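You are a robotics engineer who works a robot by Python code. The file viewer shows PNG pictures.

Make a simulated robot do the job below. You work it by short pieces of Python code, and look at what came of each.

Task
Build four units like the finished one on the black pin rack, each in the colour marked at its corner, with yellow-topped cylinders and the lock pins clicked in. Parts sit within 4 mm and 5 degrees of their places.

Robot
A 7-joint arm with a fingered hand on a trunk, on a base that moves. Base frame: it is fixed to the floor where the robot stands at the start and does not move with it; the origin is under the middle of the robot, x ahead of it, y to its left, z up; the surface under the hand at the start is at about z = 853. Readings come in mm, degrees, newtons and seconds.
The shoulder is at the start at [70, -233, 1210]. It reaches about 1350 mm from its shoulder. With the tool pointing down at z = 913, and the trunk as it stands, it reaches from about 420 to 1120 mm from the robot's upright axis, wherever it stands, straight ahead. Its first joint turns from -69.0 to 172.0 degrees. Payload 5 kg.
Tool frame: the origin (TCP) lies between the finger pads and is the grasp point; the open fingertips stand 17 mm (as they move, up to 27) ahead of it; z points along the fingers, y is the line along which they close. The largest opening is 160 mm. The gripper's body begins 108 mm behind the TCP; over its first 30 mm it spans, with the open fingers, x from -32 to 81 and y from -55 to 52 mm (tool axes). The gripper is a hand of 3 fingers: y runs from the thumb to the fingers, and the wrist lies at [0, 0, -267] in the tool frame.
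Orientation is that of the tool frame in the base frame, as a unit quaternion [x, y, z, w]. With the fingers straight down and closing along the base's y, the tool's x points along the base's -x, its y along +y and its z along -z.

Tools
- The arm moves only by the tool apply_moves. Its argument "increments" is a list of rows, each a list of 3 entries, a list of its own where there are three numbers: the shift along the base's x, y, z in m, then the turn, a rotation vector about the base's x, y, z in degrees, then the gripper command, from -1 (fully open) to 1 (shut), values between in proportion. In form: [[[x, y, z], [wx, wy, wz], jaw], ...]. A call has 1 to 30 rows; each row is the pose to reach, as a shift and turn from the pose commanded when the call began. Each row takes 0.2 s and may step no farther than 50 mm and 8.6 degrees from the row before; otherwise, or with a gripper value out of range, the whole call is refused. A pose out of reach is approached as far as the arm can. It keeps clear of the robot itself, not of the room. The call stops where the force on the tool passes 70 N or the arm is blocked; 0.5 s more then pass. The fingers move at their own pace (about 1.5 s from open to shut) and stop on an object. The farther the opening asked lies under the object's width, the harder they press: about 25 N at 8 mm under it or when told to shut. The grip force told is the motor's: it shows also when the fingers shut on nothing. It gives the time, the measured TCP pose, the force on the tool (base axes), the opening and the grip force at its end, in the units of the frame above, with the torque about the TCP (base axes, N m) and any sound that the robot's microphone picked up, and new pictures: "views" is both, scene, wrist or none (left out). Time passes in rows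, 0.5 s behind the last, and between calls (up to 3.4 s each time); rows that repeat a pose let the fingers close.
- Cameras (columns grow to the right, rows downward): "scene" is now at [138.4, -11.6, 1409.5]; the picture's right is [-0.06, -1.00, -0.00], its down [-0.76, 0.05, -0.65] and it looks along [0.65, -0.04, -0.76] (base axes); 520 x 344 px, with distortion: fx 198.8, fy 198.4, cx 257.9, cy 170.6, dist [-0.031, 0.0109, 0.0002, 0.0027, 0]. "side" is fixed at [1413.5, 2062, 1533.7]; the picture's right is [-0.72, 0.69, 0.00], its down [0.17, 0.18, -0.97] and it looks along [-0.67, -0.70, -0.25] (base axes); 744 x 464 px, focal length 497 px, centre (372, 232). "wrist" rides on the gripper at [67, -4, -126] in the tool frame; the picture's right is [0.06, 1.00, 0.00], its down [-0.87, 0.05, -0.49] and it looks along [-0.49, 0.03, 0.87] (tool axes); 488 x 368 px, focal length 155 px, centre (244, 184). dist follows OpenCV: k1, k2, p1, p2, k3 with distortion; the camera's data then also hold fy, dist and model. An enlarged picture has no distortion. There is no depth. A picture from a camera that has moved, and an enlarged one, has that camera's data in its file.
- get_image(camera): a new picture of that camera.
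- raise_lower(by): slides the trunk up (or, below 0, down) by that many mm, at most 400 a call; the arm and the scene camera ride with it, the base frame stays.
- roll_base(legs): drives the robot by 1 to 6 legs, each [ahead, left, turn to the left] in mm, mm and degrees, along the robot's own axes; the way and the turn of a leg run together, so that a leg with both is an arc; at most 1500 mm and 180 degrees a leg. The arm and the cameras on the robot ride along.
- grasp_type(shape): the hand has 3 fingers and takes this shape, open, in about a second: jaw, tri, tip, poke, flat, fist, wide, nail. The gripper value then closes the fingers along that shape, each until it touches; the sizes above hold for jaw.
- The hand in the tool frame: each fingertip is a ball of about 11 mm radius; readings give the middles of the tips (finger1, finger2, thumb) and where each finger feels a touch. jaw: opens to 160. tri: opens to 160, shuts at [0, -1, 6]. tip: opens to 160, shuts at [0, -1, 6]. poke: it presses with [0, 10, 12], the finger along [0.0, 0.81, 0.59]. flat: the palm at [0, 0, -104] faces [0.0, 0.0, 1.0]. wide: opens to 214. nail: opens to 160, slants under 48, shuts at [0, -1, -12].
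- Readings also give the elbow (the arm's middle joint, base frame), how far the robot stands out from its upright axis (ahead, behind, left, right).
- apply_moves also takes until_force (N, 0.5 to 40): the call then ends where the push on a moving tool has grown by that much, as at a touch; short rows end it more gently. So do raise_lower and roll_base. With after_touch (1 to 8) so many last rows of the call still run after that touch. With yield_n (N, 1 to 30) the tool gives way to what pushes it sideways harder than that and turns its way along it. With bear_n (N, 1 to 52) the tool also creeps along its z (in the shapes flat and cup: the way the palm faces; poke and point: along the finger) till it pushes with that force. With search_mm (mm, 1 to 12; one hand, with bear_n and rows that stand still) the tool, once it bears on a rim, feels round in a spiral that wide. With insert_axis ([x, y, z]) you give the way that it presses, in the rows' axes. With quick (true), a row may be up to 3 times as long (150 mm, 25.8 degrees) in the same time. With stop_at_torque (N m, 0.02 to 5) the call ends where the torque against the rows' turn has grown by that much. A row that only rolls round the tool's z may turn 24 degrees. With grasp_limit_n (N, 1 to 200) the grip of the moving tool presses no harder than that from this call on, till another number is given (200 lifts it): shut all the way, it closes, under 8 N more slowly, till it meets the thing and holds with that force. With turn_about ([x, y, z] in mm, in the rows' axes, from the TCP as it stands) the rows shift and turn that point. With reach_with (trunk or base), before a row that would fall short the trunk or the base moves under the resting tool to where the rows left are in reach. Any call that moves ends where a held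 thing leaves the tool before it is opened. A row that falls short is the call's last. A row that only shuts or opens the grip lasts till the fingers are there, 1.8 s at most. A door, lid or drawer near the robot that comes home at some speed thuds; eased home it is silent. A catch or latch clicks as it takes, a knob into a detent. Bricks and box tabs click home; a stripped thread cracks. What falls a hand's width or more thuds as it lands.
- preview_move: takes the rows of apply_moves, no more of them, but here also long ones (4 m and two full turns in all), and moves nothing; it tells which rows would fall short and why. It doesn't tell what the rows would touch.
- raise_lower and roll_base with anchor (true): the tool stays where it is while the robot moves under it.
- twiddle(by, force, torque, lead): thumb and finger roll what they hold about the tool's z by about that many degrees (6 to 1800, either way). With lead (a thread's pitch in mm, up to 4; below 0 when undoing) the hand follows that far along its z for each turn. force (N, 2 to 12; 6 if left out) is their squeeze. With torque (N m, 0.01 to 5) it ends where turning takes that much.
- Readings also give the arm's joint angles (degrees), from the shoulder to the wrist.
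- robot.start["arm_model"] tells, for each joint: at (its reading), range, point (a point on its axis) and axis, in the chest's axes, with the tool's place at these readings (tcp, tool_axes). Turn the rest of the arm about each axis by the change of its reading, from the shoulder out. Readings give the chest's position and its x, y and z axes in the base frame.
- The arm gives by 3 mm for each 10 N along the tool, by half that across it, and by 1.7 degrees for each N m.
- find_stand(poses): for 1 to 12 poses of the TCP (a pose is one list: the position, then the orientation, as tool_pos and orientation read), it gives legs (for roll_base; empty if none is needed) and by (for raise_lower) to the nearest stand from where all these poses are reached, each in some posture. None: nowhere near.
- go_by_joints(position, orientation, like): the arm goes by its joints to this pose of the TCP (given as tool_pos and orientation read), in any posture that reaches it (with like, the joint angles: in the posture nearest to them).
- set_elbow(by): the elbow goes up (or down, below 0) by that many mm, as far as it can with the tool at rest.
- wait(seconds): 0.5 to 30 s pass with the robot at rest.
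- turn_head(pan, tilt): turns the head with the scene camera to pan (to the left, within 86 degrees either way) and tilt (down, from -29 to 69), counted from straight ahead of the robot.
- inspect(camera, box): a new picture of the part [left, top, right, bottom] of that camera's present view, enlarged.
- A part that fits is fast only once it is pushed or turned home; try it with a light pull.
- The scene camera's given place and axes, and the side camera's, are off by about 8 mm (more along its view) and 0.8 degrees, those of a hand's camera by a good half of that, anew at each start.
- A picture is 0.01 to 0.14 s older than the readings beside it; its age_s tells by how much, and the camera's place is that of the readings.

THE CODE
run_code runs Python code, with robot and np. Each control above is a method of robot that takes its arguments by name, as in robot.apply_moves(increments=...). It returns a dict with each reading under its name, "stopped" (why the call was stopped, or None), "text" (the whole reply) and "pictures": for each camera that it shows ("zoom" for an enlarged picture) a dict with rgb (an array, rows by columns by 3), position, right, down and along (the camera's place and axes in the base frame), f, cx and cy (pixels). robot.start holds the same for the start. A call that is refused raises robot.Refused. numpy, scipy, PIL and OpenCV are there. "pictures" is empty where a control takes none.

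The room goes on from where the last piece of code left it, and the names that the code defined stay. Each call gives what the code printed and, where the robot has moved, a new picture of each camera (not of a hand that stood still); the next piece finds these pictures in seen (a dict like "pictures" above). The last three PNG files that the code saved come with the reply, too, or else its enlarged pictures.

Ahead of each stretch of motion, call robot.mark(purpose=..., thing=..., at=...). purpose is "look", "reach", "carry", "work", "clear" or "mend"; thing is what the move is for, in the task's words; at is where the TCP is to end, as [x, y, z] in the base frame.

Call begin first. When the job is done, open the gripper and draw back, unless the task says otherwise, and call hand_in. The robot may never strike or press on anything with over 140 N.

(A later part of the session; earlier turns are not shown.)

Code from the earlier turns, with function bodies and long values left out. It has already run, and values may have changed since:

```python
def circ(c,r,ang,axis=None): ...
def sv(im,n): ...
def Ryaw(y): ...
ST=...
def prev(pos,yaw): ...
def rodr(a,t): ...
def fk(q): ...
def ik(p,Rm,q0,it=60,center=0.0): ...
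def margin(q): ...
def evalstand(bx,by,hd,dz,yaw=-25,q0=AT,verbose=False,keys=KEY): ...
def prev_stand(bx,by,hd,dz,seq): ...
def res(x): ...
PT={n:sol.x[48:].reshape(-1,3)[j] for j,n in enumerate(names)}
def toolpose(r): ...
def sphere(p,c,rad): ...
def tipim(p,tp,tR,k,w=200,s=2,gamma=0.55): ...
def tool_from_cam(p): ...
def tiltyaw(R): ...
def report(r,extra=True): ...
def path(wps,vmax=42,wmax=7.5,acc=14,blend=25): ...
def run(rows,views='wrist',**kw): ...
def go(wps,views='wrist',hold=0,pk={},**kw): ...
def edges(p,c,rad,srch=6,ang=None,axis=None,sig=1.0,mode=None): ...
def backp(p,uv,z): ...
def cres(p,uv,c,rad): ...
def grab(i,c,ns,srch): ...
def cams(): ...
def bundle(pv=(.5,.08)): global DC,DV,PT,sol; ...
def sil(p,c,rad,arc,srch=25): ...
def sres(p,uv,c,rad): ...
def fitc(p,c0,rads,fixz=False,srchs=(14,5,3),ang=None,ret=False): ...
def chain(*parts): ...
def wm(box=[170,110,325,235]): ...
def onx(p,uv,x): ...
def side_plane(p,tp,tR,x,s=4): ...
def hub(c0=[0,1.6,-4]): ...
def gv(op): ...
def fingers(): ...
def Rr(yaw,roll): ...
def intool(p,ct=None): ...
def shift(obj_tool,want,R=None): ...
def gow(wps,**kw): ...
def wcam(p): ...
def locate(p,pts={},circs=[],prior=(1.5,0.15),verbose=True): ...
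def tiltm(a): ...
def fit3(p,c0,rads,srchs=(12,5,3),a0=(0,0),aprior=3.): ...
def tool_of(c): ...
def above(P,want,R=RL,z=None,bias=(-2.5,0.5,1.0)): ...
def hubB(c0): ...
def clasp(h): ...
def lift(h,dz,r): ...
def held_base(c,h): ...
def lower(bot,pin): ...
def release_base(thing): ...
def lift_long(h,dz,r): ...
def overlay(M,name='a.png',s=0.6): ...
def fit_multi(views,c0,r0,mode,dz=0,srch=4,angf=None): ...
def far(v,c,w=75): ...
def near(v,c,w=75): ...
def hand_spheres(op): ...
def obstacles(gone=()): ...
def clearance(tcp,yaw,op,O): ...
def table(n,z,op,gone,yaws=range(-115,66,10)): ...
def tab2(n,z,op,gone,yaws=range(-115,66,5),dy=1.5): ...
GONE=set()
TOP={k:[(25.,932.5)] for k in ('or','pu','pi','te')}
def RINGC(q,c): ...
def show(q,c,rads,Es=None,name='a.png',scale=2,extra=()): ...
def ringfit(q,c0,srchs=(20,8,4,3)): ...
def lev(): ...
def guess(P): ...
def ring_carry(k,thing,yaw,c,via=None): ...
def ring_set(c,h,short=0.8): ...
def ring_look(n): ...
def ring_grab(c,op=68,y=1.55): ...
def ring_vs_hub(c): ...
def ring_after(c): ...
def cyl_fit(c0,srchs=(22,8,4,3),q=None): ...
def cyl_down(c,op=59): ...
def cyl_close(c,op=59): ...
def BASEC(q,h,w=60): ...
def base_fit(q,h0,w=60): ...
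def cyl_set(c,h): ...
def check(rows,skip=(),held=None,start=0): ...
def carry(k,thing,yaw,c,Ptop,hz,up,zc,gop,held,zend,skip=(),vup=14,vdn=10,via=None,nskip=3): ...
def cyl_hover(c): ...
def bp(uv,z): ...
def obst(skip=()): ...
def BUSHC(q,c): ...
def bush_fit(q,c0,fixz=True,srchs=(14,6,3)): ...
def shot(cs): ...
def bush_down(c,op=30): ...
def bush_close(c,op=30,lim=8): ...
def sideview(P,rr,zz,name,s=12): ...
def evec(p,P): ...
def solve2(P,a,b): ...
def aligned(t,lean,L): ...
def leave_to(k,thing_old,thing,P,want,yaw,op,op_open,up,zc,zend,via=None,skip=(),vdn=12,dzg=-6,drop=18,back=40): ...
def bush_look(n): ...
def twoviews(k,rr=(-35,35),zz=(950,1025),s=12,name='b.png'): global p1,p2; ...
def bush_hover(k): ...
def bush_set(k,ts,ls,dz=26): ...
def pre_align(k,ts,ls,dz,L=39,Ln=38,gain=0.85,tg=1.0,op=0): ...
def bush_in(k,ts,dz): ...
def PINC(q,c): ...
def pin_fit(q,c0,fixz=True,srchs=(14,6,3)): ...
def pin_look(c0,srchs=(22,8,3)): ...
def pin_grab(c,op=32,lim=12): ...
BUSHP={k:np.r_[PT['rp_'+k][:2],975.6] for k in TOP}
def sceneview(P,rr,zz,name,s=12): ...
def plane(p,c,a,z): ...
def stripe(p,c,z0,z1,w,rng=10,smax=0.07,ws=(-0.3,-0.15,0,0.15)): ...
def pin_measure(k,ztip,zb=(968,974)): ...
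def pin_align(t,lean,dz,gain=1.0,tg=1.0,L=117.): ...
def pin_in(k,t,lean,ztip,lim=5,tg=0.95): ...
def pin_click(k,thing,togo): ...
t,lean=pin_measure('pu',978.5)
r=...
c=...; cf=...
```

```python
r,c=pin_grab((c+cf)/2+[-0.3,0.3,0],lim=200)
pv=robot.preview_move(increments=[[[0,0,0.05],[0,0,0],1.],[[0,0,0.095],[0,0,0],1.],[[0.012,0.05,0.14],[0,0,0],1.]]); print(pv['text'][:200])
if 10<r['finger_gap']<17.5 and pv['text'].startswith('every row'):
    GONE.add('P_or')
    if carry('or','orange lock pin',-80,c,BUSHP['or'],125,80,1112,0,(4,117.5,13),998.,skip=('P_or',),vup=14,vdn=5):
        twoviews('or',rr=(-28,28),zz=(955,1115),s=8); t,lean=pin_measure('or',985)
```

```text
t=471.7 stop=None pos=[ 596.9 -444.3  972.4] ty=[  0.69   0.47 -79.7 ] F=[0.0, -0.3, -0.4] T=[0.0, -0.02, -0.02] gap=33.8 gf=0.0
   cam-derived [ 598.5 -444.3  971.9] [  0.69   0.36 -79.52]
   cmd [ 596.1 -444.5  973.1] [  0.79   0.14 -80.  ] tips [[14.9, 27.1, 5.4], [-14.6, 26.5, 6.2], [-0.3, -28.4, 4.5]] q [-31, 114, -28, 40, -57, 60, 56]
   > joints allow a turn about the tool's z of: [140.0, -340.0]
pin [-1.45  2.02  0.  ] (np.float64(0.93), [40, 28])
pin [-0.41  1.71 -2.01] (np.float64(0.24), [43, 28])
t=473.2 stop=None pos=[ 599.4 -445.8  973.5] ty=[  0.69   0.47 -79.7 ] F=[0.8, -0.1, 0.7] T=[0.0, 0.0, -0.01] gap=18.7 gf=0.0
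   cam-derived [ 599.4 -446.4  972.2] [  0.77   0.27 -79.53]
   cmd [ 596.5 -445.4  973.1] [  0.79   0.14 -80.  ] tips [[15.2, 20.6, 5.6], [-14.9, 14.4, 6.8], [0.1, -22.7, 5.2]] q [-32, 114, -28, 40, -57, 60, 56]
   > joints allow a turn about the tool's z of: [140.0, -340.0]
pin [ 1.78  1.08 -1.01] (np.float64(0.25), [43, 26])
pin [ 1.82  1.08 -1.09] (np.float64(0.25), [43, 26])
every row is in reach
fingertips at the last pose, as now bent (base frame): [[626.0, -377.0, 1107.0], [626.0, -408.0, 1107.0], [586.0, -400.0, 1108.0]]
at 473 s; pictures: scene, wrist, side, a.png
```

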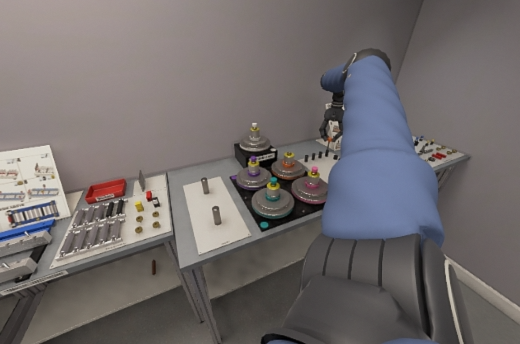

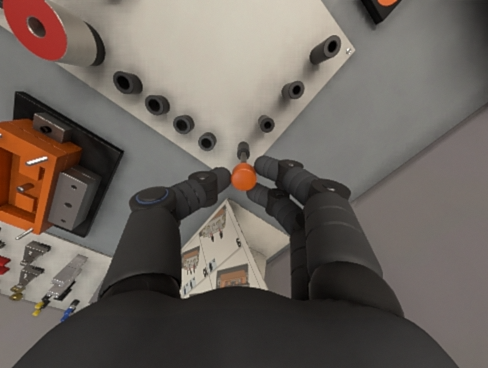

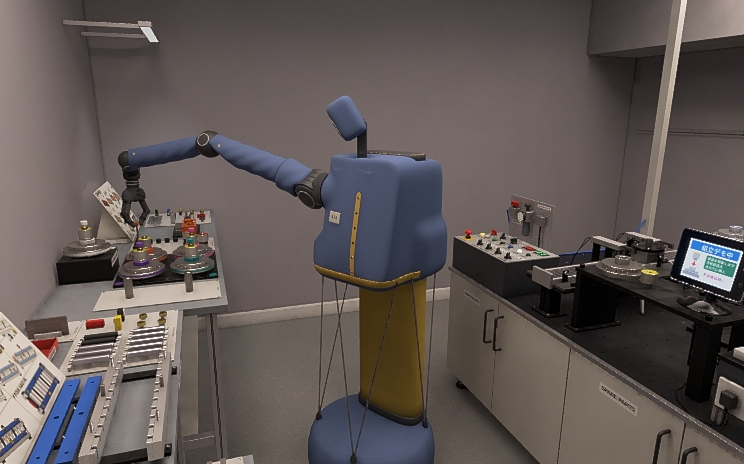

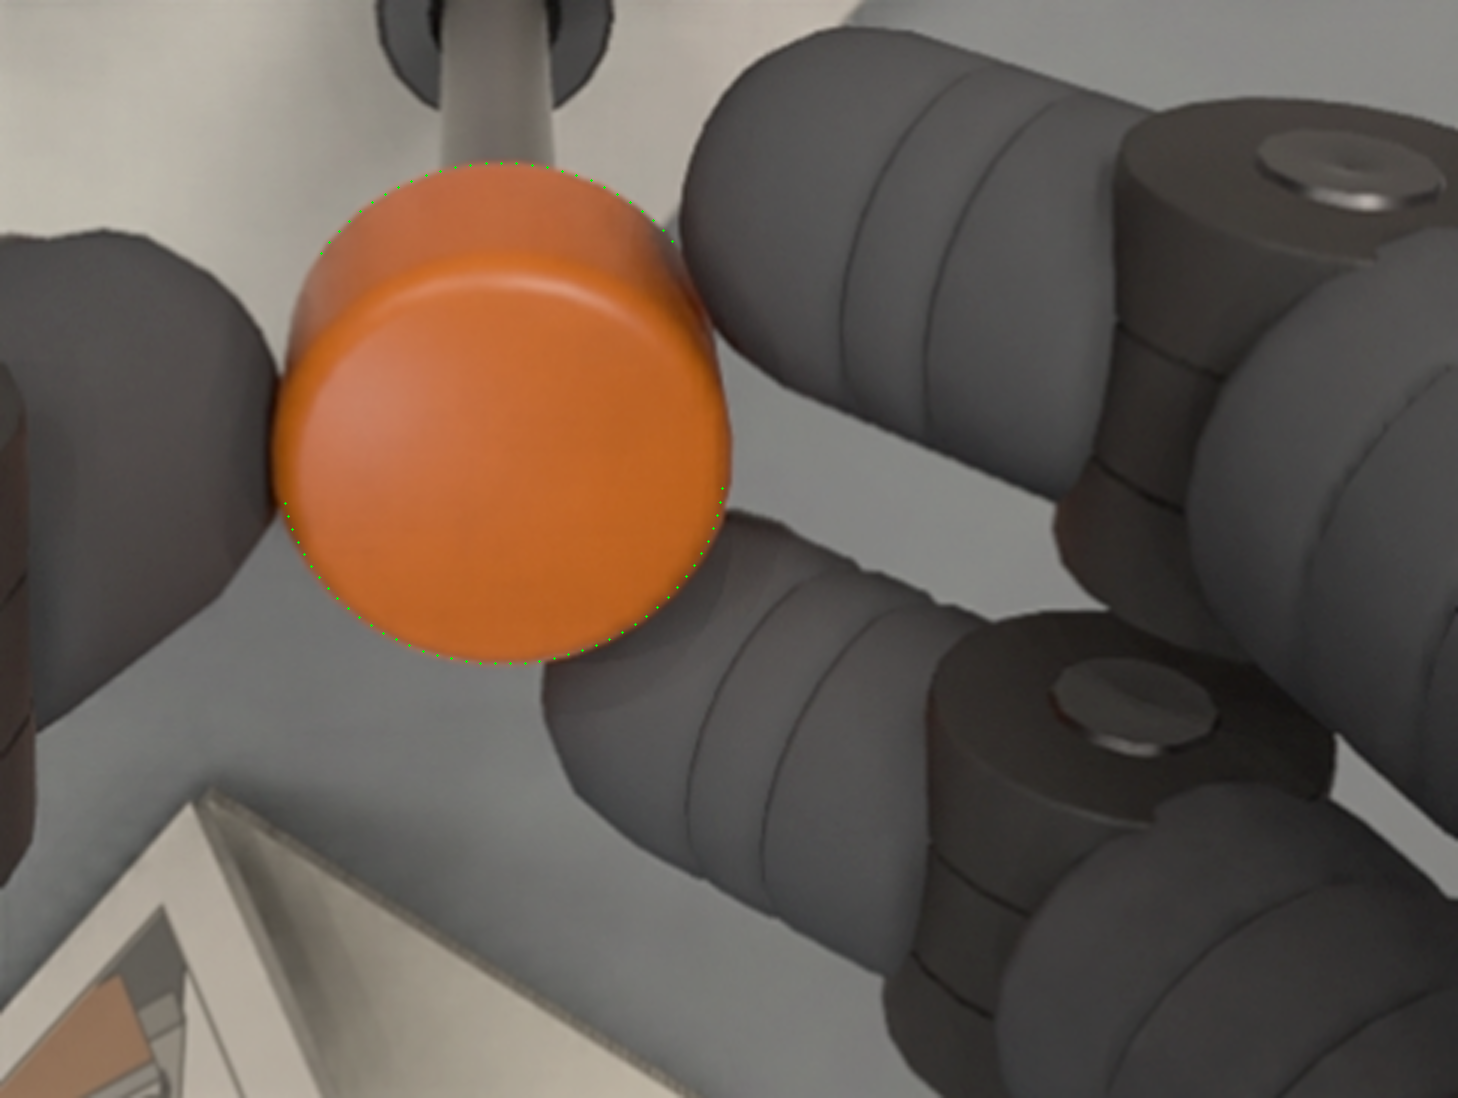

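```python
r=run(chain(('hold',2)))
q,c,cf=pin_look(np.array([1,1.5,-1.]),srchs=(12,6,3))
```

```text
t=474.1 stop=None pos=[ 599.3 -446.   973.1] ty=[  0.69   0.47 -79.7 ] F=[0.3, -1.4, 0.0] T=[0.0, -0.04, 0.01] gap=15.5 gf=18.6
   cam-derived [ 599.3 -446.7  971.8] [  0.78   0.28 -79.53]
   cmd [ 596.5 -445.4  973.1] [  0.79   0.14 -80.  ] tips [[14.4, 19.2, 6.2], [-14.7, 8.3, 3.9], [-0.2, -18.9, 4.1]] q [-32, 114, -28, 40, -57, 60, 56]
   > mean force: [-0.03, -0.25, -0.01]
   > touch: [[11.2, 11.8, 6.4], [-6.4, 5.9, 4.4], [2.5, -9.9, 4.0]]
   > joints allow a turn about the tool's z of: [140.0, -340.0]
pin [ 3.67  1.94 -1.  ] (np.float64(0.26), [43, 25])
pin [ 3.87  1.94 -1.41] (np.float64(0.23), [43, 25])
at 474 s; pictures: scene, wrist, side, a.png
```

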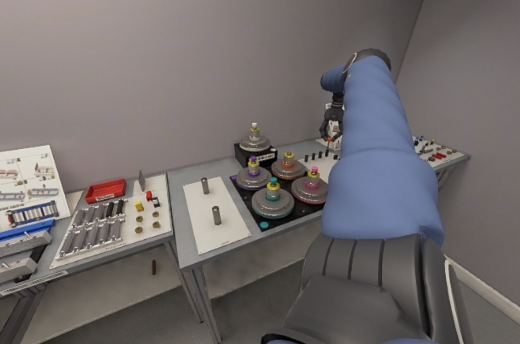

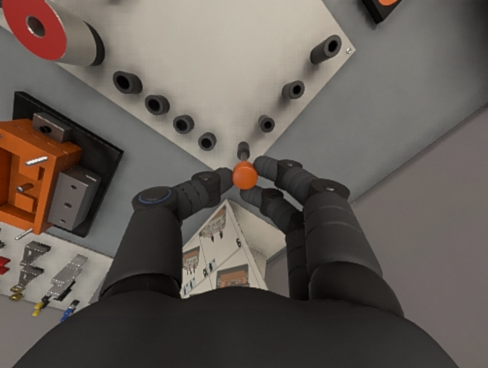

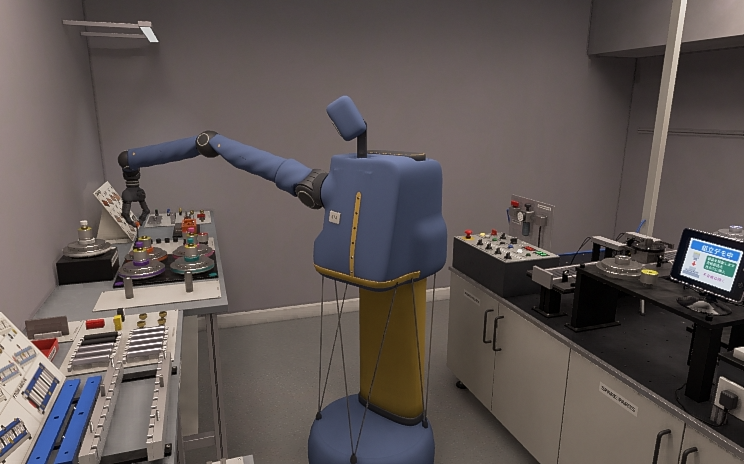

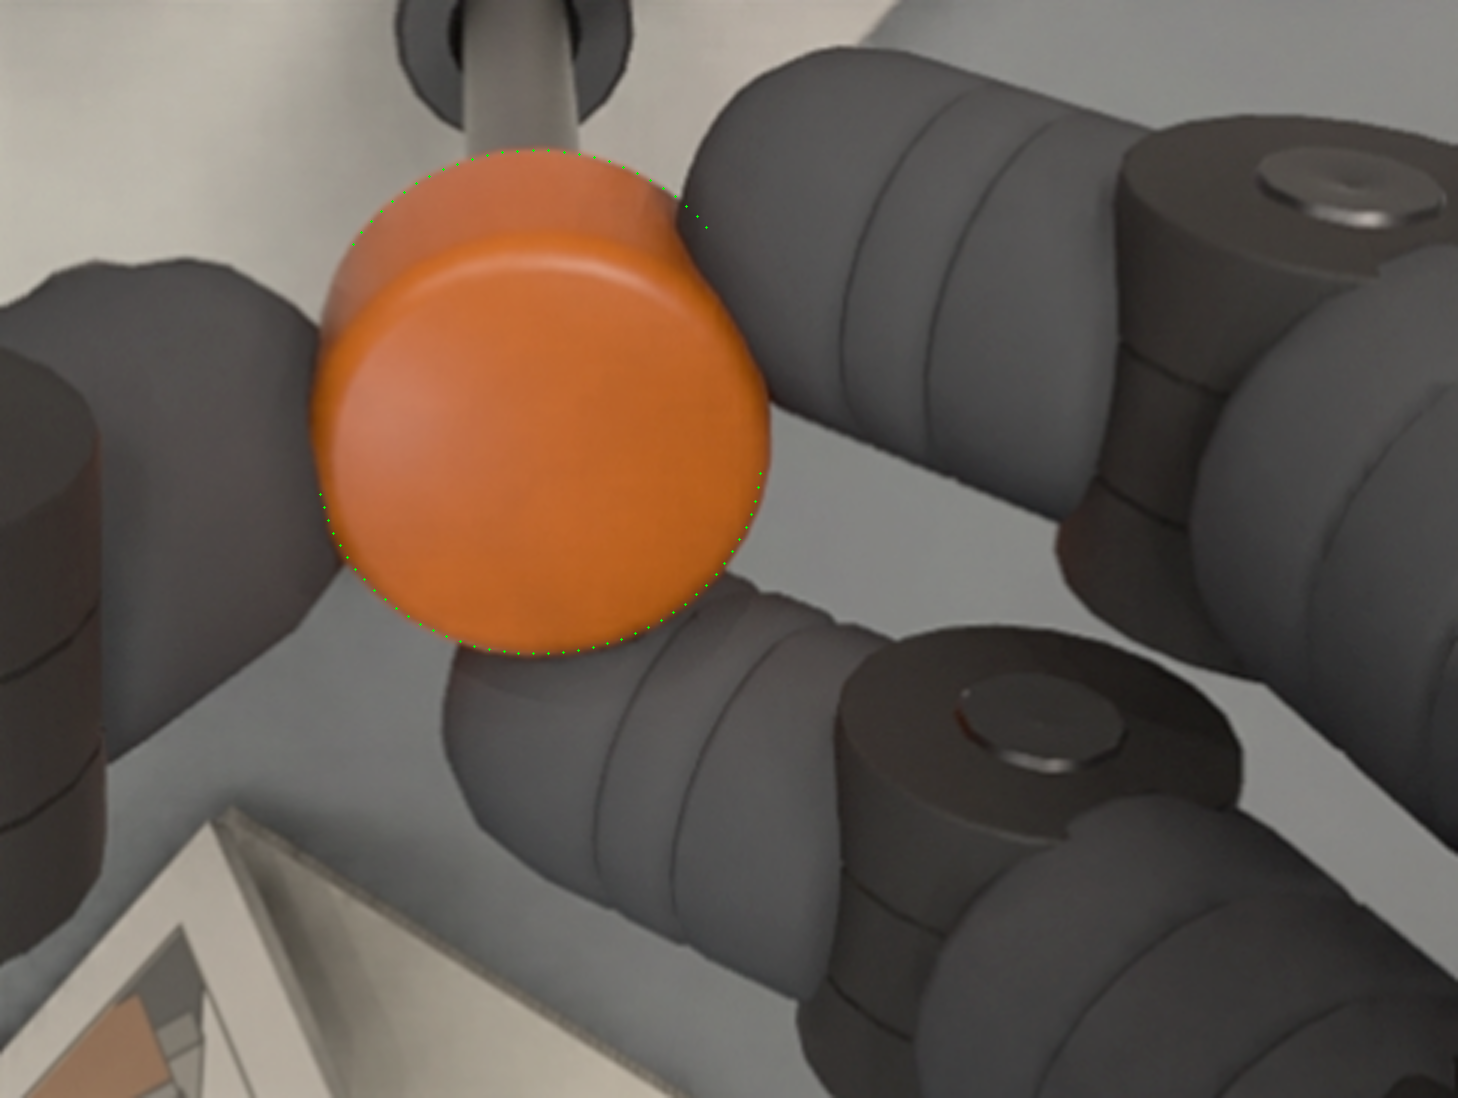

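```python
robot.mark(purpose='mend',thing='orange lock pin',at=ST['pos'].tolist())
r=run(chain(('grip',30)),grasp_limit_n=12)
q,c,cf=pin_look(np.array([1.5,1.5,-1.]),srchs=(20,8,3))
```

```text
t=475.5 stop=None pos=[ 599.4 -445.7  973.5] ty=[  0.69   0.47 -79.7 ] F=[0.1, -0.7, -1.1] T=[-0.03, 0.04, 0.0] gap=30.0 gf=0.0
   cam-derived [ 599.5 -446.4  972.2] [  0.77   0.27 -79.53]
   cmd [ 596.5 -445.4  973.1] [  0.79   0.14 -80.  ] tips [[14.9, 26.1, 5.7], [-15.7, 24.9, 6.4], [-0.2, -26.5, 5.4]] q [-32, 114, -28, 40, -57, 60, 56]
   > mean force: [0.01, -0.93, -0.64]
   > joints allow a turn about the tool's z of: [140.0, -340.0]
pin [ 3.59  2.79 -1.  ] (np.float64(0.25), [43, 28])
pin [ 3.5   2.8  -0.81] (np.float64(0.25), [43, 28])
at 476 s; pictures: scene, wrist, side, a.png
```

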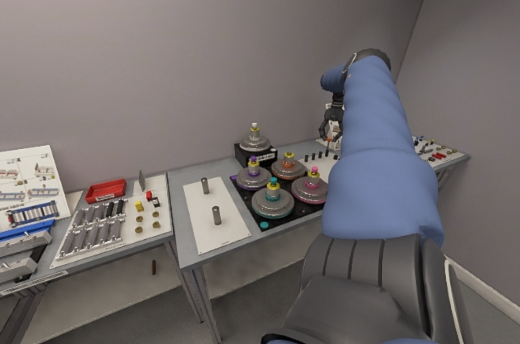

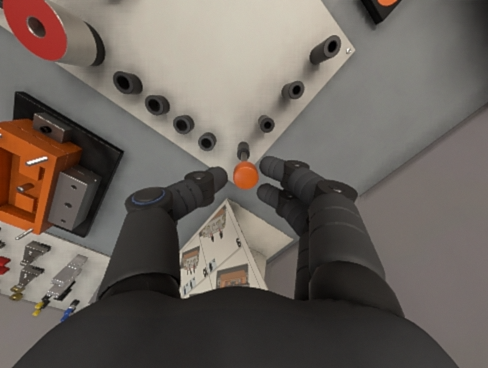

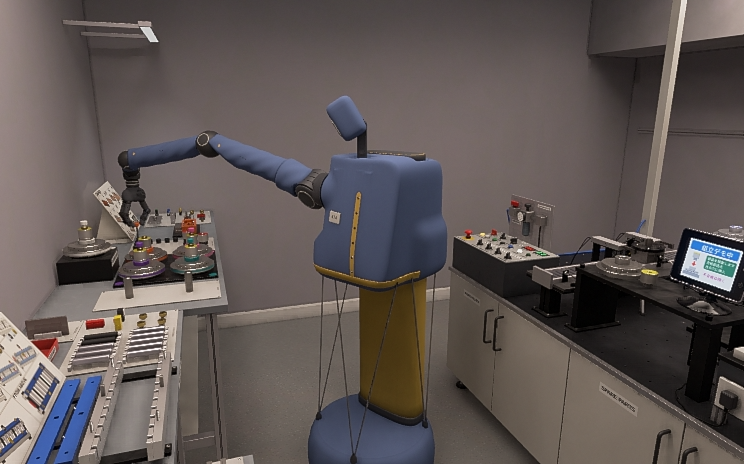

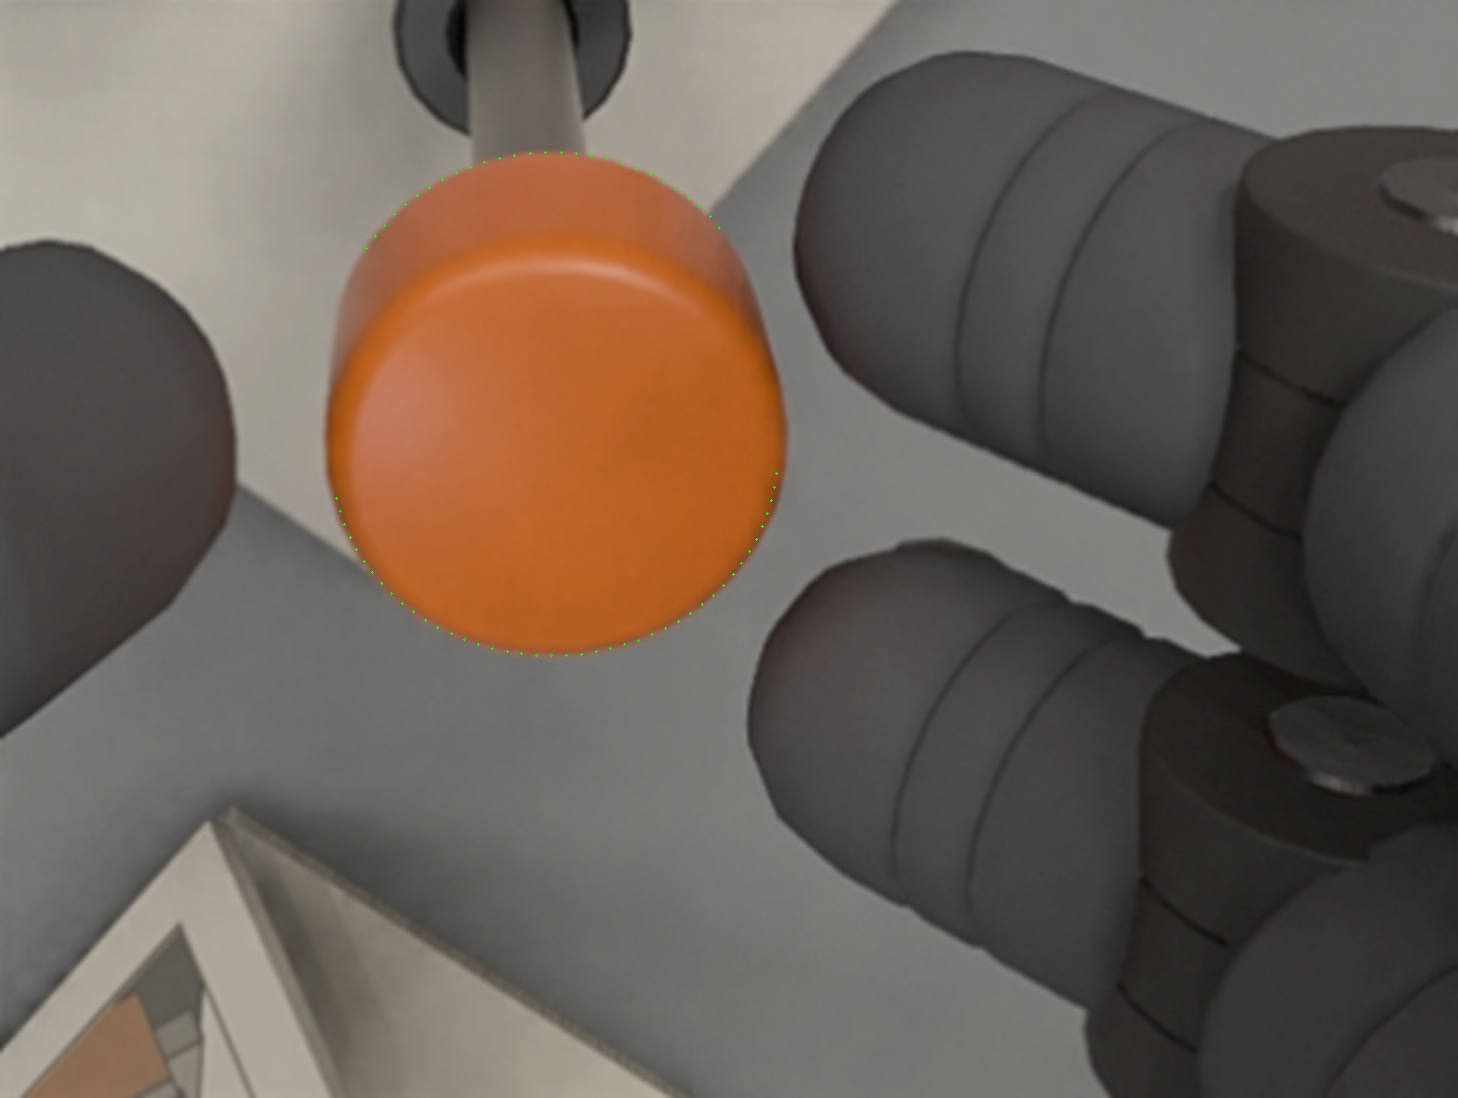

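```python
d=shift(c,[0.2,2.4,-0.5]); Rc=ST['R']
run(chain([(ST['pos']+d,Rc,30,2)],('hold',1)))
q,c,cf=pin_look(np.array([0.2,2.4,-0.5]),srchs=(16,6,3)); c=(c+cf)/2
if abs(c[0])<0.8 and abs(c[1]-2.4)<1.2:
    r=run(chain(('grip',0),('hold',2)),grasp_limit_n=12)
    q,c,cf=pin_look(np.array([0.2,2.4,c[2]]),srchs=(16,6,3))
```

```text
t=476.3 stop=None pos=[ 596.9 -443.   971.2] ty=[  0.78   0.4  -79.7 ] F=[-0.4, -0.4, -0.4] T=[0.0, -0.02, -0.01] gap=30.7 gf=0.0
   cam-derived [ 598.8 -441.8  971.9] [  0.65   0.3  -79.57]
   cmd [ 596.3 -442.   973.6] [  0.79   0.14 -80.  ] tips [[14.9, 26.1, 5.7], [-15.7, 24.9, 6.4], [-0.2, -26.5, 5.4]] q [-30, 114, -29, 41, -58, 59, 56]
   > joints allow a turn about the tool's z of: [140.0, -350.0]
pin [-0.54  3.2  -0.5 ] (np.float64(0.26), [43, 28])
pin [-0.19  3.19 -1.19] (np.float64(0.25), [43, 28])
t=477.7 stop=None pos=[ 596.7 -443.3  971.1] ty=[  0.69   0.47 -79.7 ] F=[-0.5, 0.3, -0.6] T=[0.02, 0.02, 0.0] gap=14.0 gf=8.4
   cam-derived [ 598.7 -442.2  971.8] [  0.64   0.32 -79.58]
   cmd [ 596.3 -442.   973.6] [  0.79   0.14 -80.  ] tips [[15.6, 18.7, 6.5], [-14.5, 17.7, 5.7], [-0.1, -18.1, 5.3]] q [-30, 114, -29, 41, -57, 59, 56]
   > mean force: [-0.05, 0.04, 0.25]
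   > touch: [[9.8, 11.8, 5.6], [-7.9, 12.3, 6.1], [1.5, -8.4, 6.2]]
   > joints allow a turn about the tool's z of: [140.0, -350.0]
pin [-0.33  3.82 -0.84] (np.float64(0.27), [42, 22])
pin [ 0.03  3.84 -1.49] (np.float64(0.24), [43, 22])
at 478 s; pictures: scene, wrist, side, a.png
```

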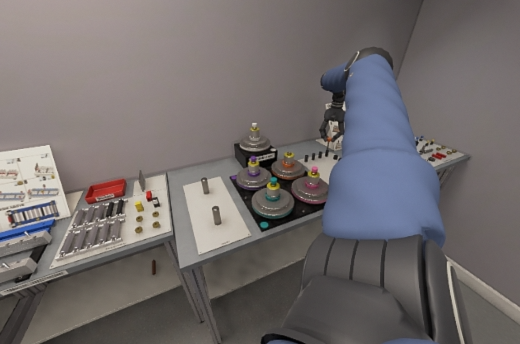

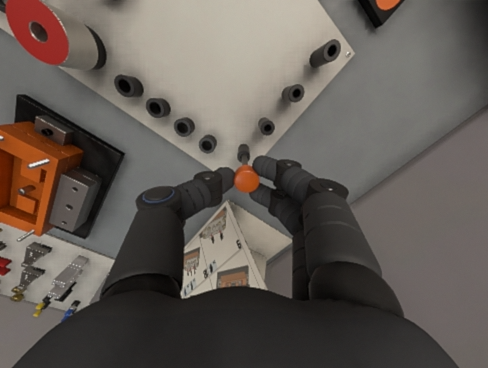

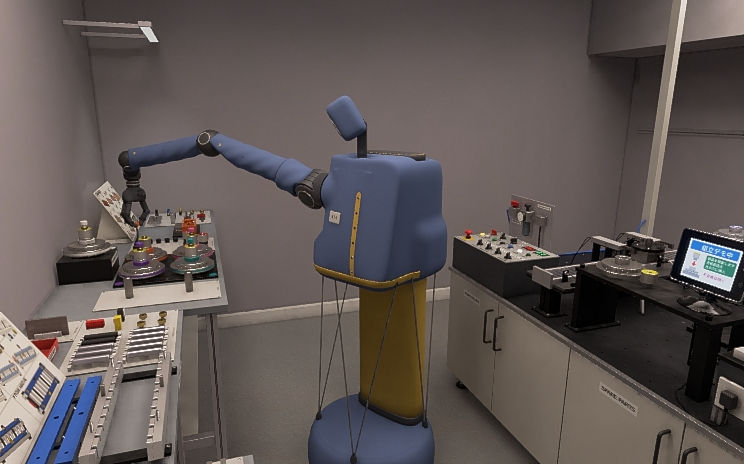

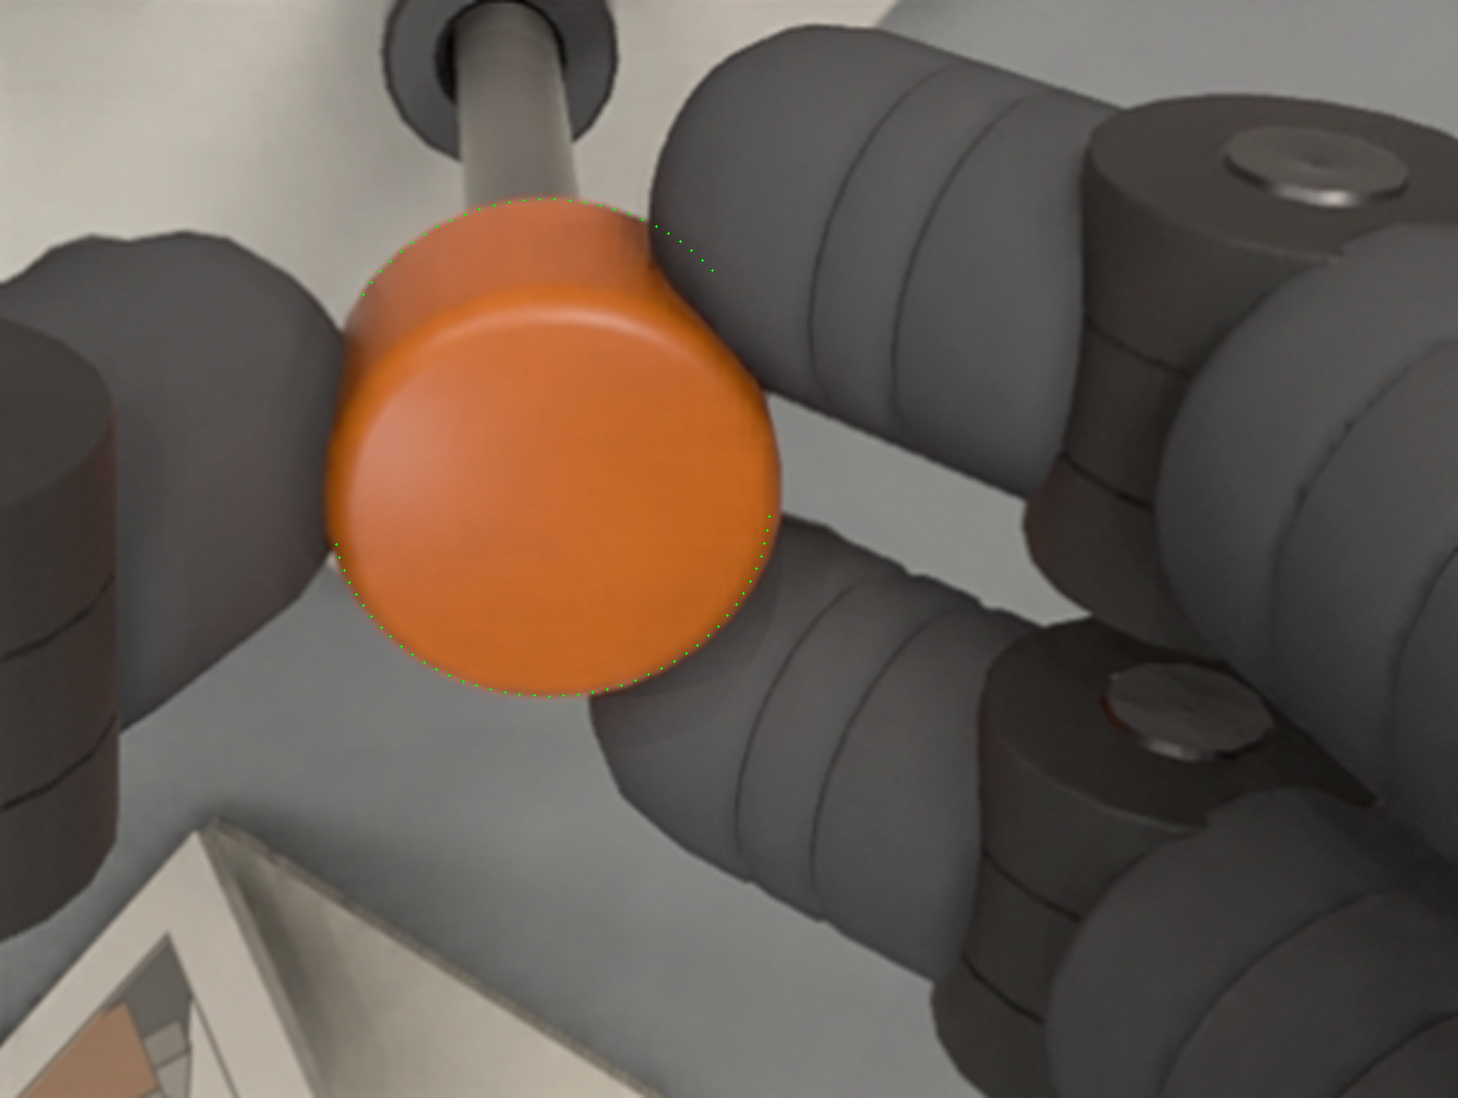

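```python
GONE.add('P_or')
if carry('or','orange lock pin',-80,np.array([-1.0,2.0,0]),BUSHP['or'],124,80,1111,0,(4,117.5,13),998.,skip=('P_or',),vup=14,vdn=5):
    twoviews('or',rr=(-28,28),zz=(955,1115),s=8); t,lean=pin_measure('or',985)
```

```text
rows 20 clear (np.float64(6.5), 'u_or', 19, 'part')
t=482.5 stop=None pos=[ 670.9 -132.  1101.9] ty=[  0.47   0.2  -79.93] F=[0.0, -0.4, -1.1] T=[0.02, 0.02, 0.0] gap=13.9 gf=11.8
   cam-derived [ 672.  -132.6 1100.9] [  0.51   0.14 -79.87]
   cmd [ 670.8 -132.3 1101.6] [  0.79   0.14 -80.  ] tips [[14.9, 17.7, 6.3], [-14.6, 16.4, 5.9], [-0.3, -17.1, 5.6]] q [2, 129, -25, 89, -67, 39, 84]
   > mean force: [-0.12, 0.13, -0.43]
   > touch: [[10.6, 11.8, 6.4], [-9.6, 12.2, 6.0], [0.4, -7.9, 4.5]]
   > joints allow a turn about the tool's z of: [90.0, -280.0]
  shaft 2.38 slope -0.0250 w 7.75 | bush 0.15 w 23.75
  shaft 3.96 slope -0.0520 w 7.60 | bush -0.50 w 23.75
tip [-3.37 -3.04] lean [-2.22 -2.1 ]
at 483 s; pictures: scene, wrist, side, b.png
```

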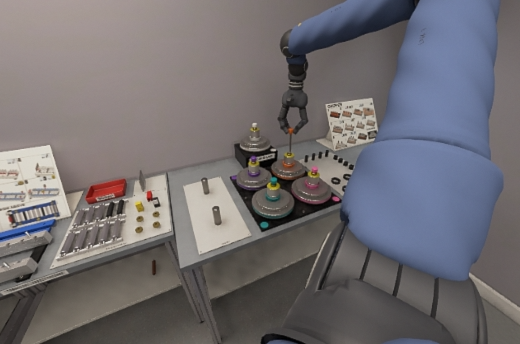

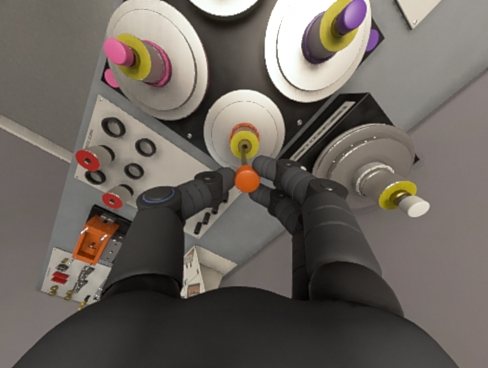

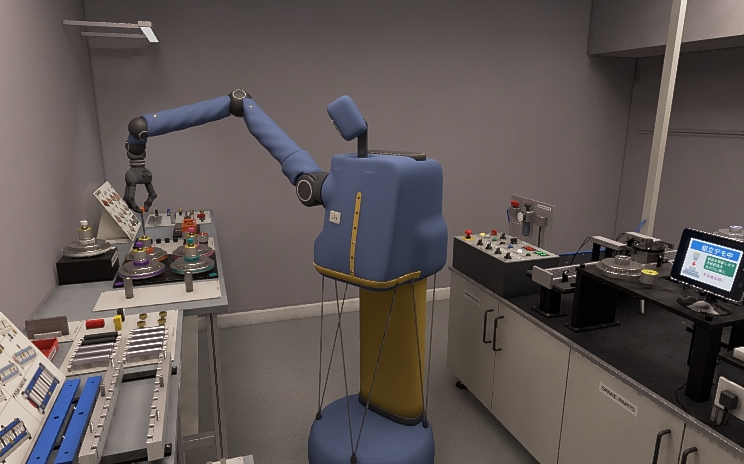

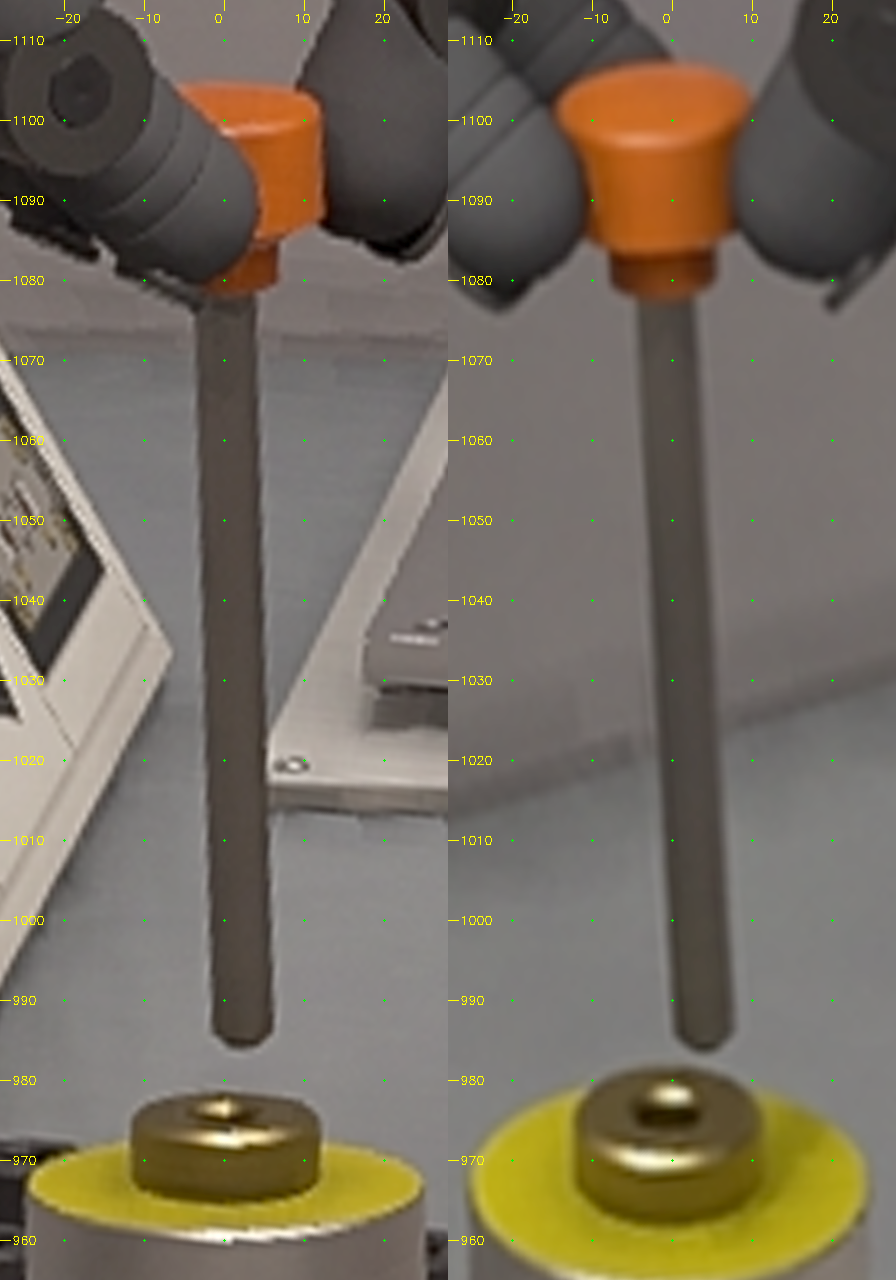

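```python
pin_align(t-np.array([-0.4,0.3]),lean,5.5,gain=0.9,tg=0.93)
twoviews('or',rr=(-28,28),zz=(955,1115),s=8); t,lean=pin_measure('or',978.7)
```

```text
t=484.8 stop=None pos=[ 669.8 -134.2 1096.1] ty=[  2.43   2.   -79.9 ] F=[-0.3, 0.7, -0.2] T=[0.0, -0.03, 0.0] gap=13.9 gf=11.6
   cam-derived [ 671.8 -133.9 1095.6] [  2.41   1.96 -79.77]
   cmd [ 669.4 -133.1 1096.1] [  2.78   2.03 -79.97] tips [[14.9, 17.7, 6.3], [-14.6, 16.4, 5.9], [-0.3, -17.1, 5.6]] q [4, 127, -26, 89, -66, 39, 84]
   > touch: [[10.1, 12.3, 6.0], [-9.2, 12.3, 6.1], [0.7, -7.5, 5.0]]
   > joints allow a turn about the tool's z of: [90.0, -280.0]
  shaft -0.20 slope 0.0000 w 7.75 | bush 0.15 w 23.75
  shaft -0.17 slope -0.0090 w 7.60 | bush -0.50 w 23.60
tip [ 0.1 -0.8] lean [-0.22 -0.64]
at 485 s; pictures: scene, wrist, side, b.png
```

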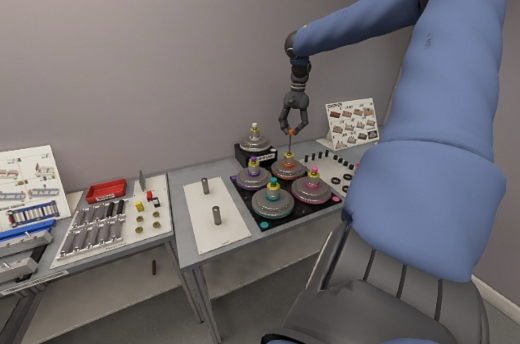

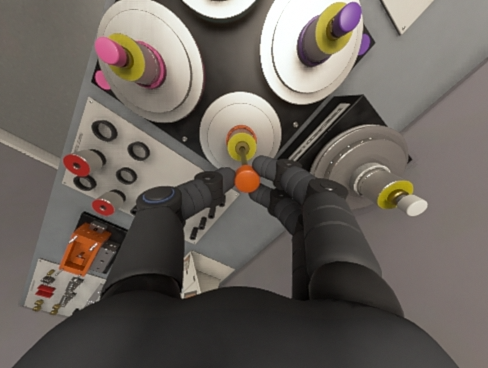

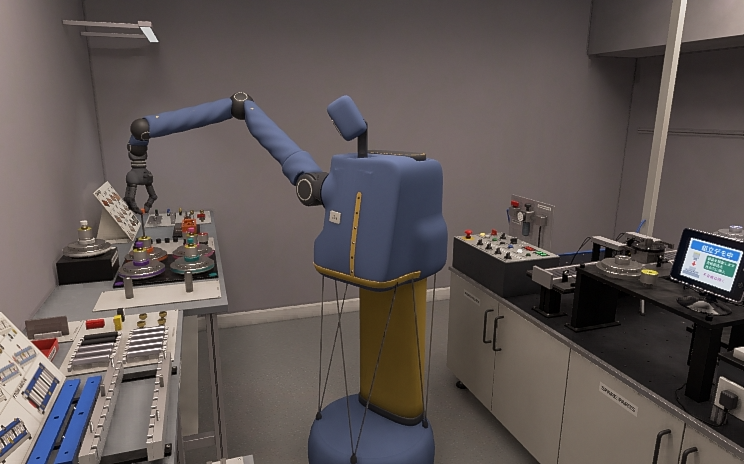

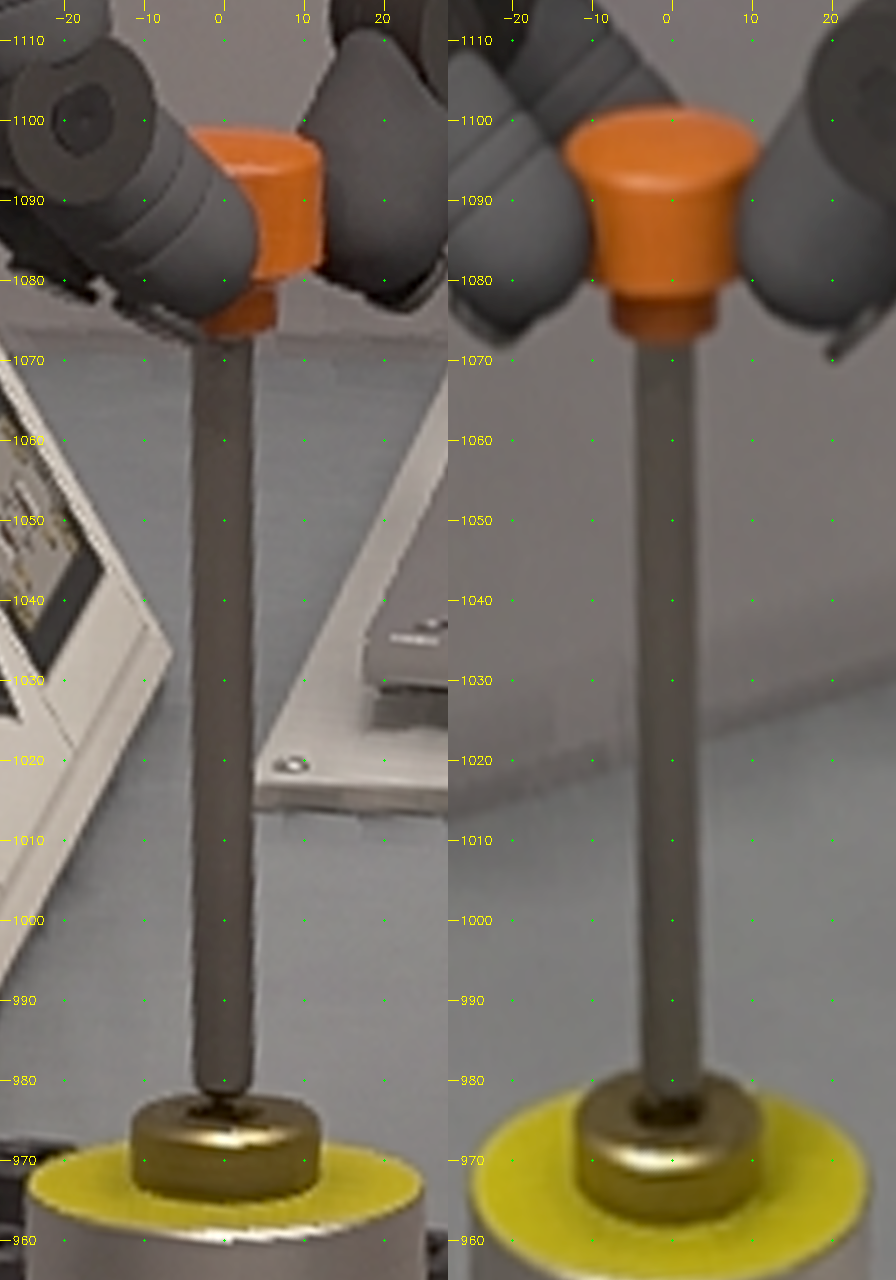

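```python
r=pin_in('or',t,lean,978.6,tg=0.85)
def pin_click(k,thing,togo):
    robot.mark(purpose='work',thing=thing,at=(ST['pos']-[0,0,togo]).tolist())
    Rc=ST['R']; r=run(chain(('hold',1),[(ST['pos']-[0,0,togo+5.5],Rc,0,2)]),until_force=15,grasp_limit_n=200); ST['R']=Rc
    if 'snap' in r['text'] and not r['stopped']:
        f=r['force'][2]; r=run(chain([(ST['pos']+[0,0,min((f+3)*0.46,7.5)],Rc,0,3)],('hold',2)))
    twoviews(k,rr=(-35,35),zz=(955,1030),s=10); return r
if not r['stopped']: r=pin_click('or','orange lock pin',9.3)
else: twoviews('or',rr=(-35,35),zz=(955,1060),s=10)
```

```text
t=489.9 stop=None pos=[ 669.1 -134.5 1006.1] ty=[  2.65   2.27 -79.89] F=[-0.6, 0.4, 2.3] T=[-0.05, 0.06, 0.01] gap=14.0 gf=11.7
   cam-derived [ 669.2 -135.1 1006.5] [  2.64   2.25 -79.78]
   cmd [ 669.  -133.3 1006.5] [  2.93   2.48 -79.96] tips [[14.9, 17.7, 6.3], [-15.3, 16.6, 5.1], [0.4, -17.4, 3.9]] q [5, 121, -29, 92, -63, 32, 87]
   > touch: [[10.3, 11.7, 5.8], [-8.4, 11.3, 5.7], [0.9, -8.1, 6.7]]
   > joints allow a turn about the tool's z of: [90.0, -290.0]
tip about 889.0
t=491.9 stop=None pos=[ 669.8 -133.7  996.7] ty=[  2.73   2.19 -79.89] F=[-1.3, -1.9, 10.4] T=[-0.02, 0.06, -0.01] gap=14.8 gf=25.3
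   cam-derived [ 670.4 -132.6  994.2] [  2.72   2.22 -79.87]
   cmd [ 669.  -133.3  991.7] [  2.93   2.48 -79.96] tips [[14.9, 17.7, 6.3], [-15.5, 16.1, 5.0], [0.2, -17.1, 4.0]] q [5, 121, -29, 92, -62, 31, 87]
   > touch: [[9.5, 12.4, 5.0], [-9.0, 10.5, 5.1], [1.1, -8.2, 5.0]]
   > joints allow a turn about the tool's z of: [90.0, -290.0]
   > heard: snap
t=493.0 stop=None pos=[ 669.4 -133.6  997.2] ty=[  2.65   2.27 -79.89] F=[-0.3, -0.9, -2.1] T=[-0.04, 0.09, 0.02] gap=14.7 gf=25.1
   cam-derived [ 670.5 -133.   996.7] [  2.58   2.21 -79.74]
   cmd [ 669.  -133.3  997.9] [  2.93   2.48 -79.96] tips [[14.9, 17.7, 6.3], [-15.5, 16.1, 5.0], [0.2, -17.1, 4.0]] q [5, 121, -29, 92, -62, 31, 87]
   > mean force: [-0.49, -0.63, -2.54]
   > touch: [[10.3, 12.8, 5.8], [-9.3, 11.4, 5.2], [1.1, -8.4, 4.9]]
   > joints allow a turn about the tool's z of: [90.0, -290.0]
at 493 s; pictures: scene, wrist, side, b.png
```

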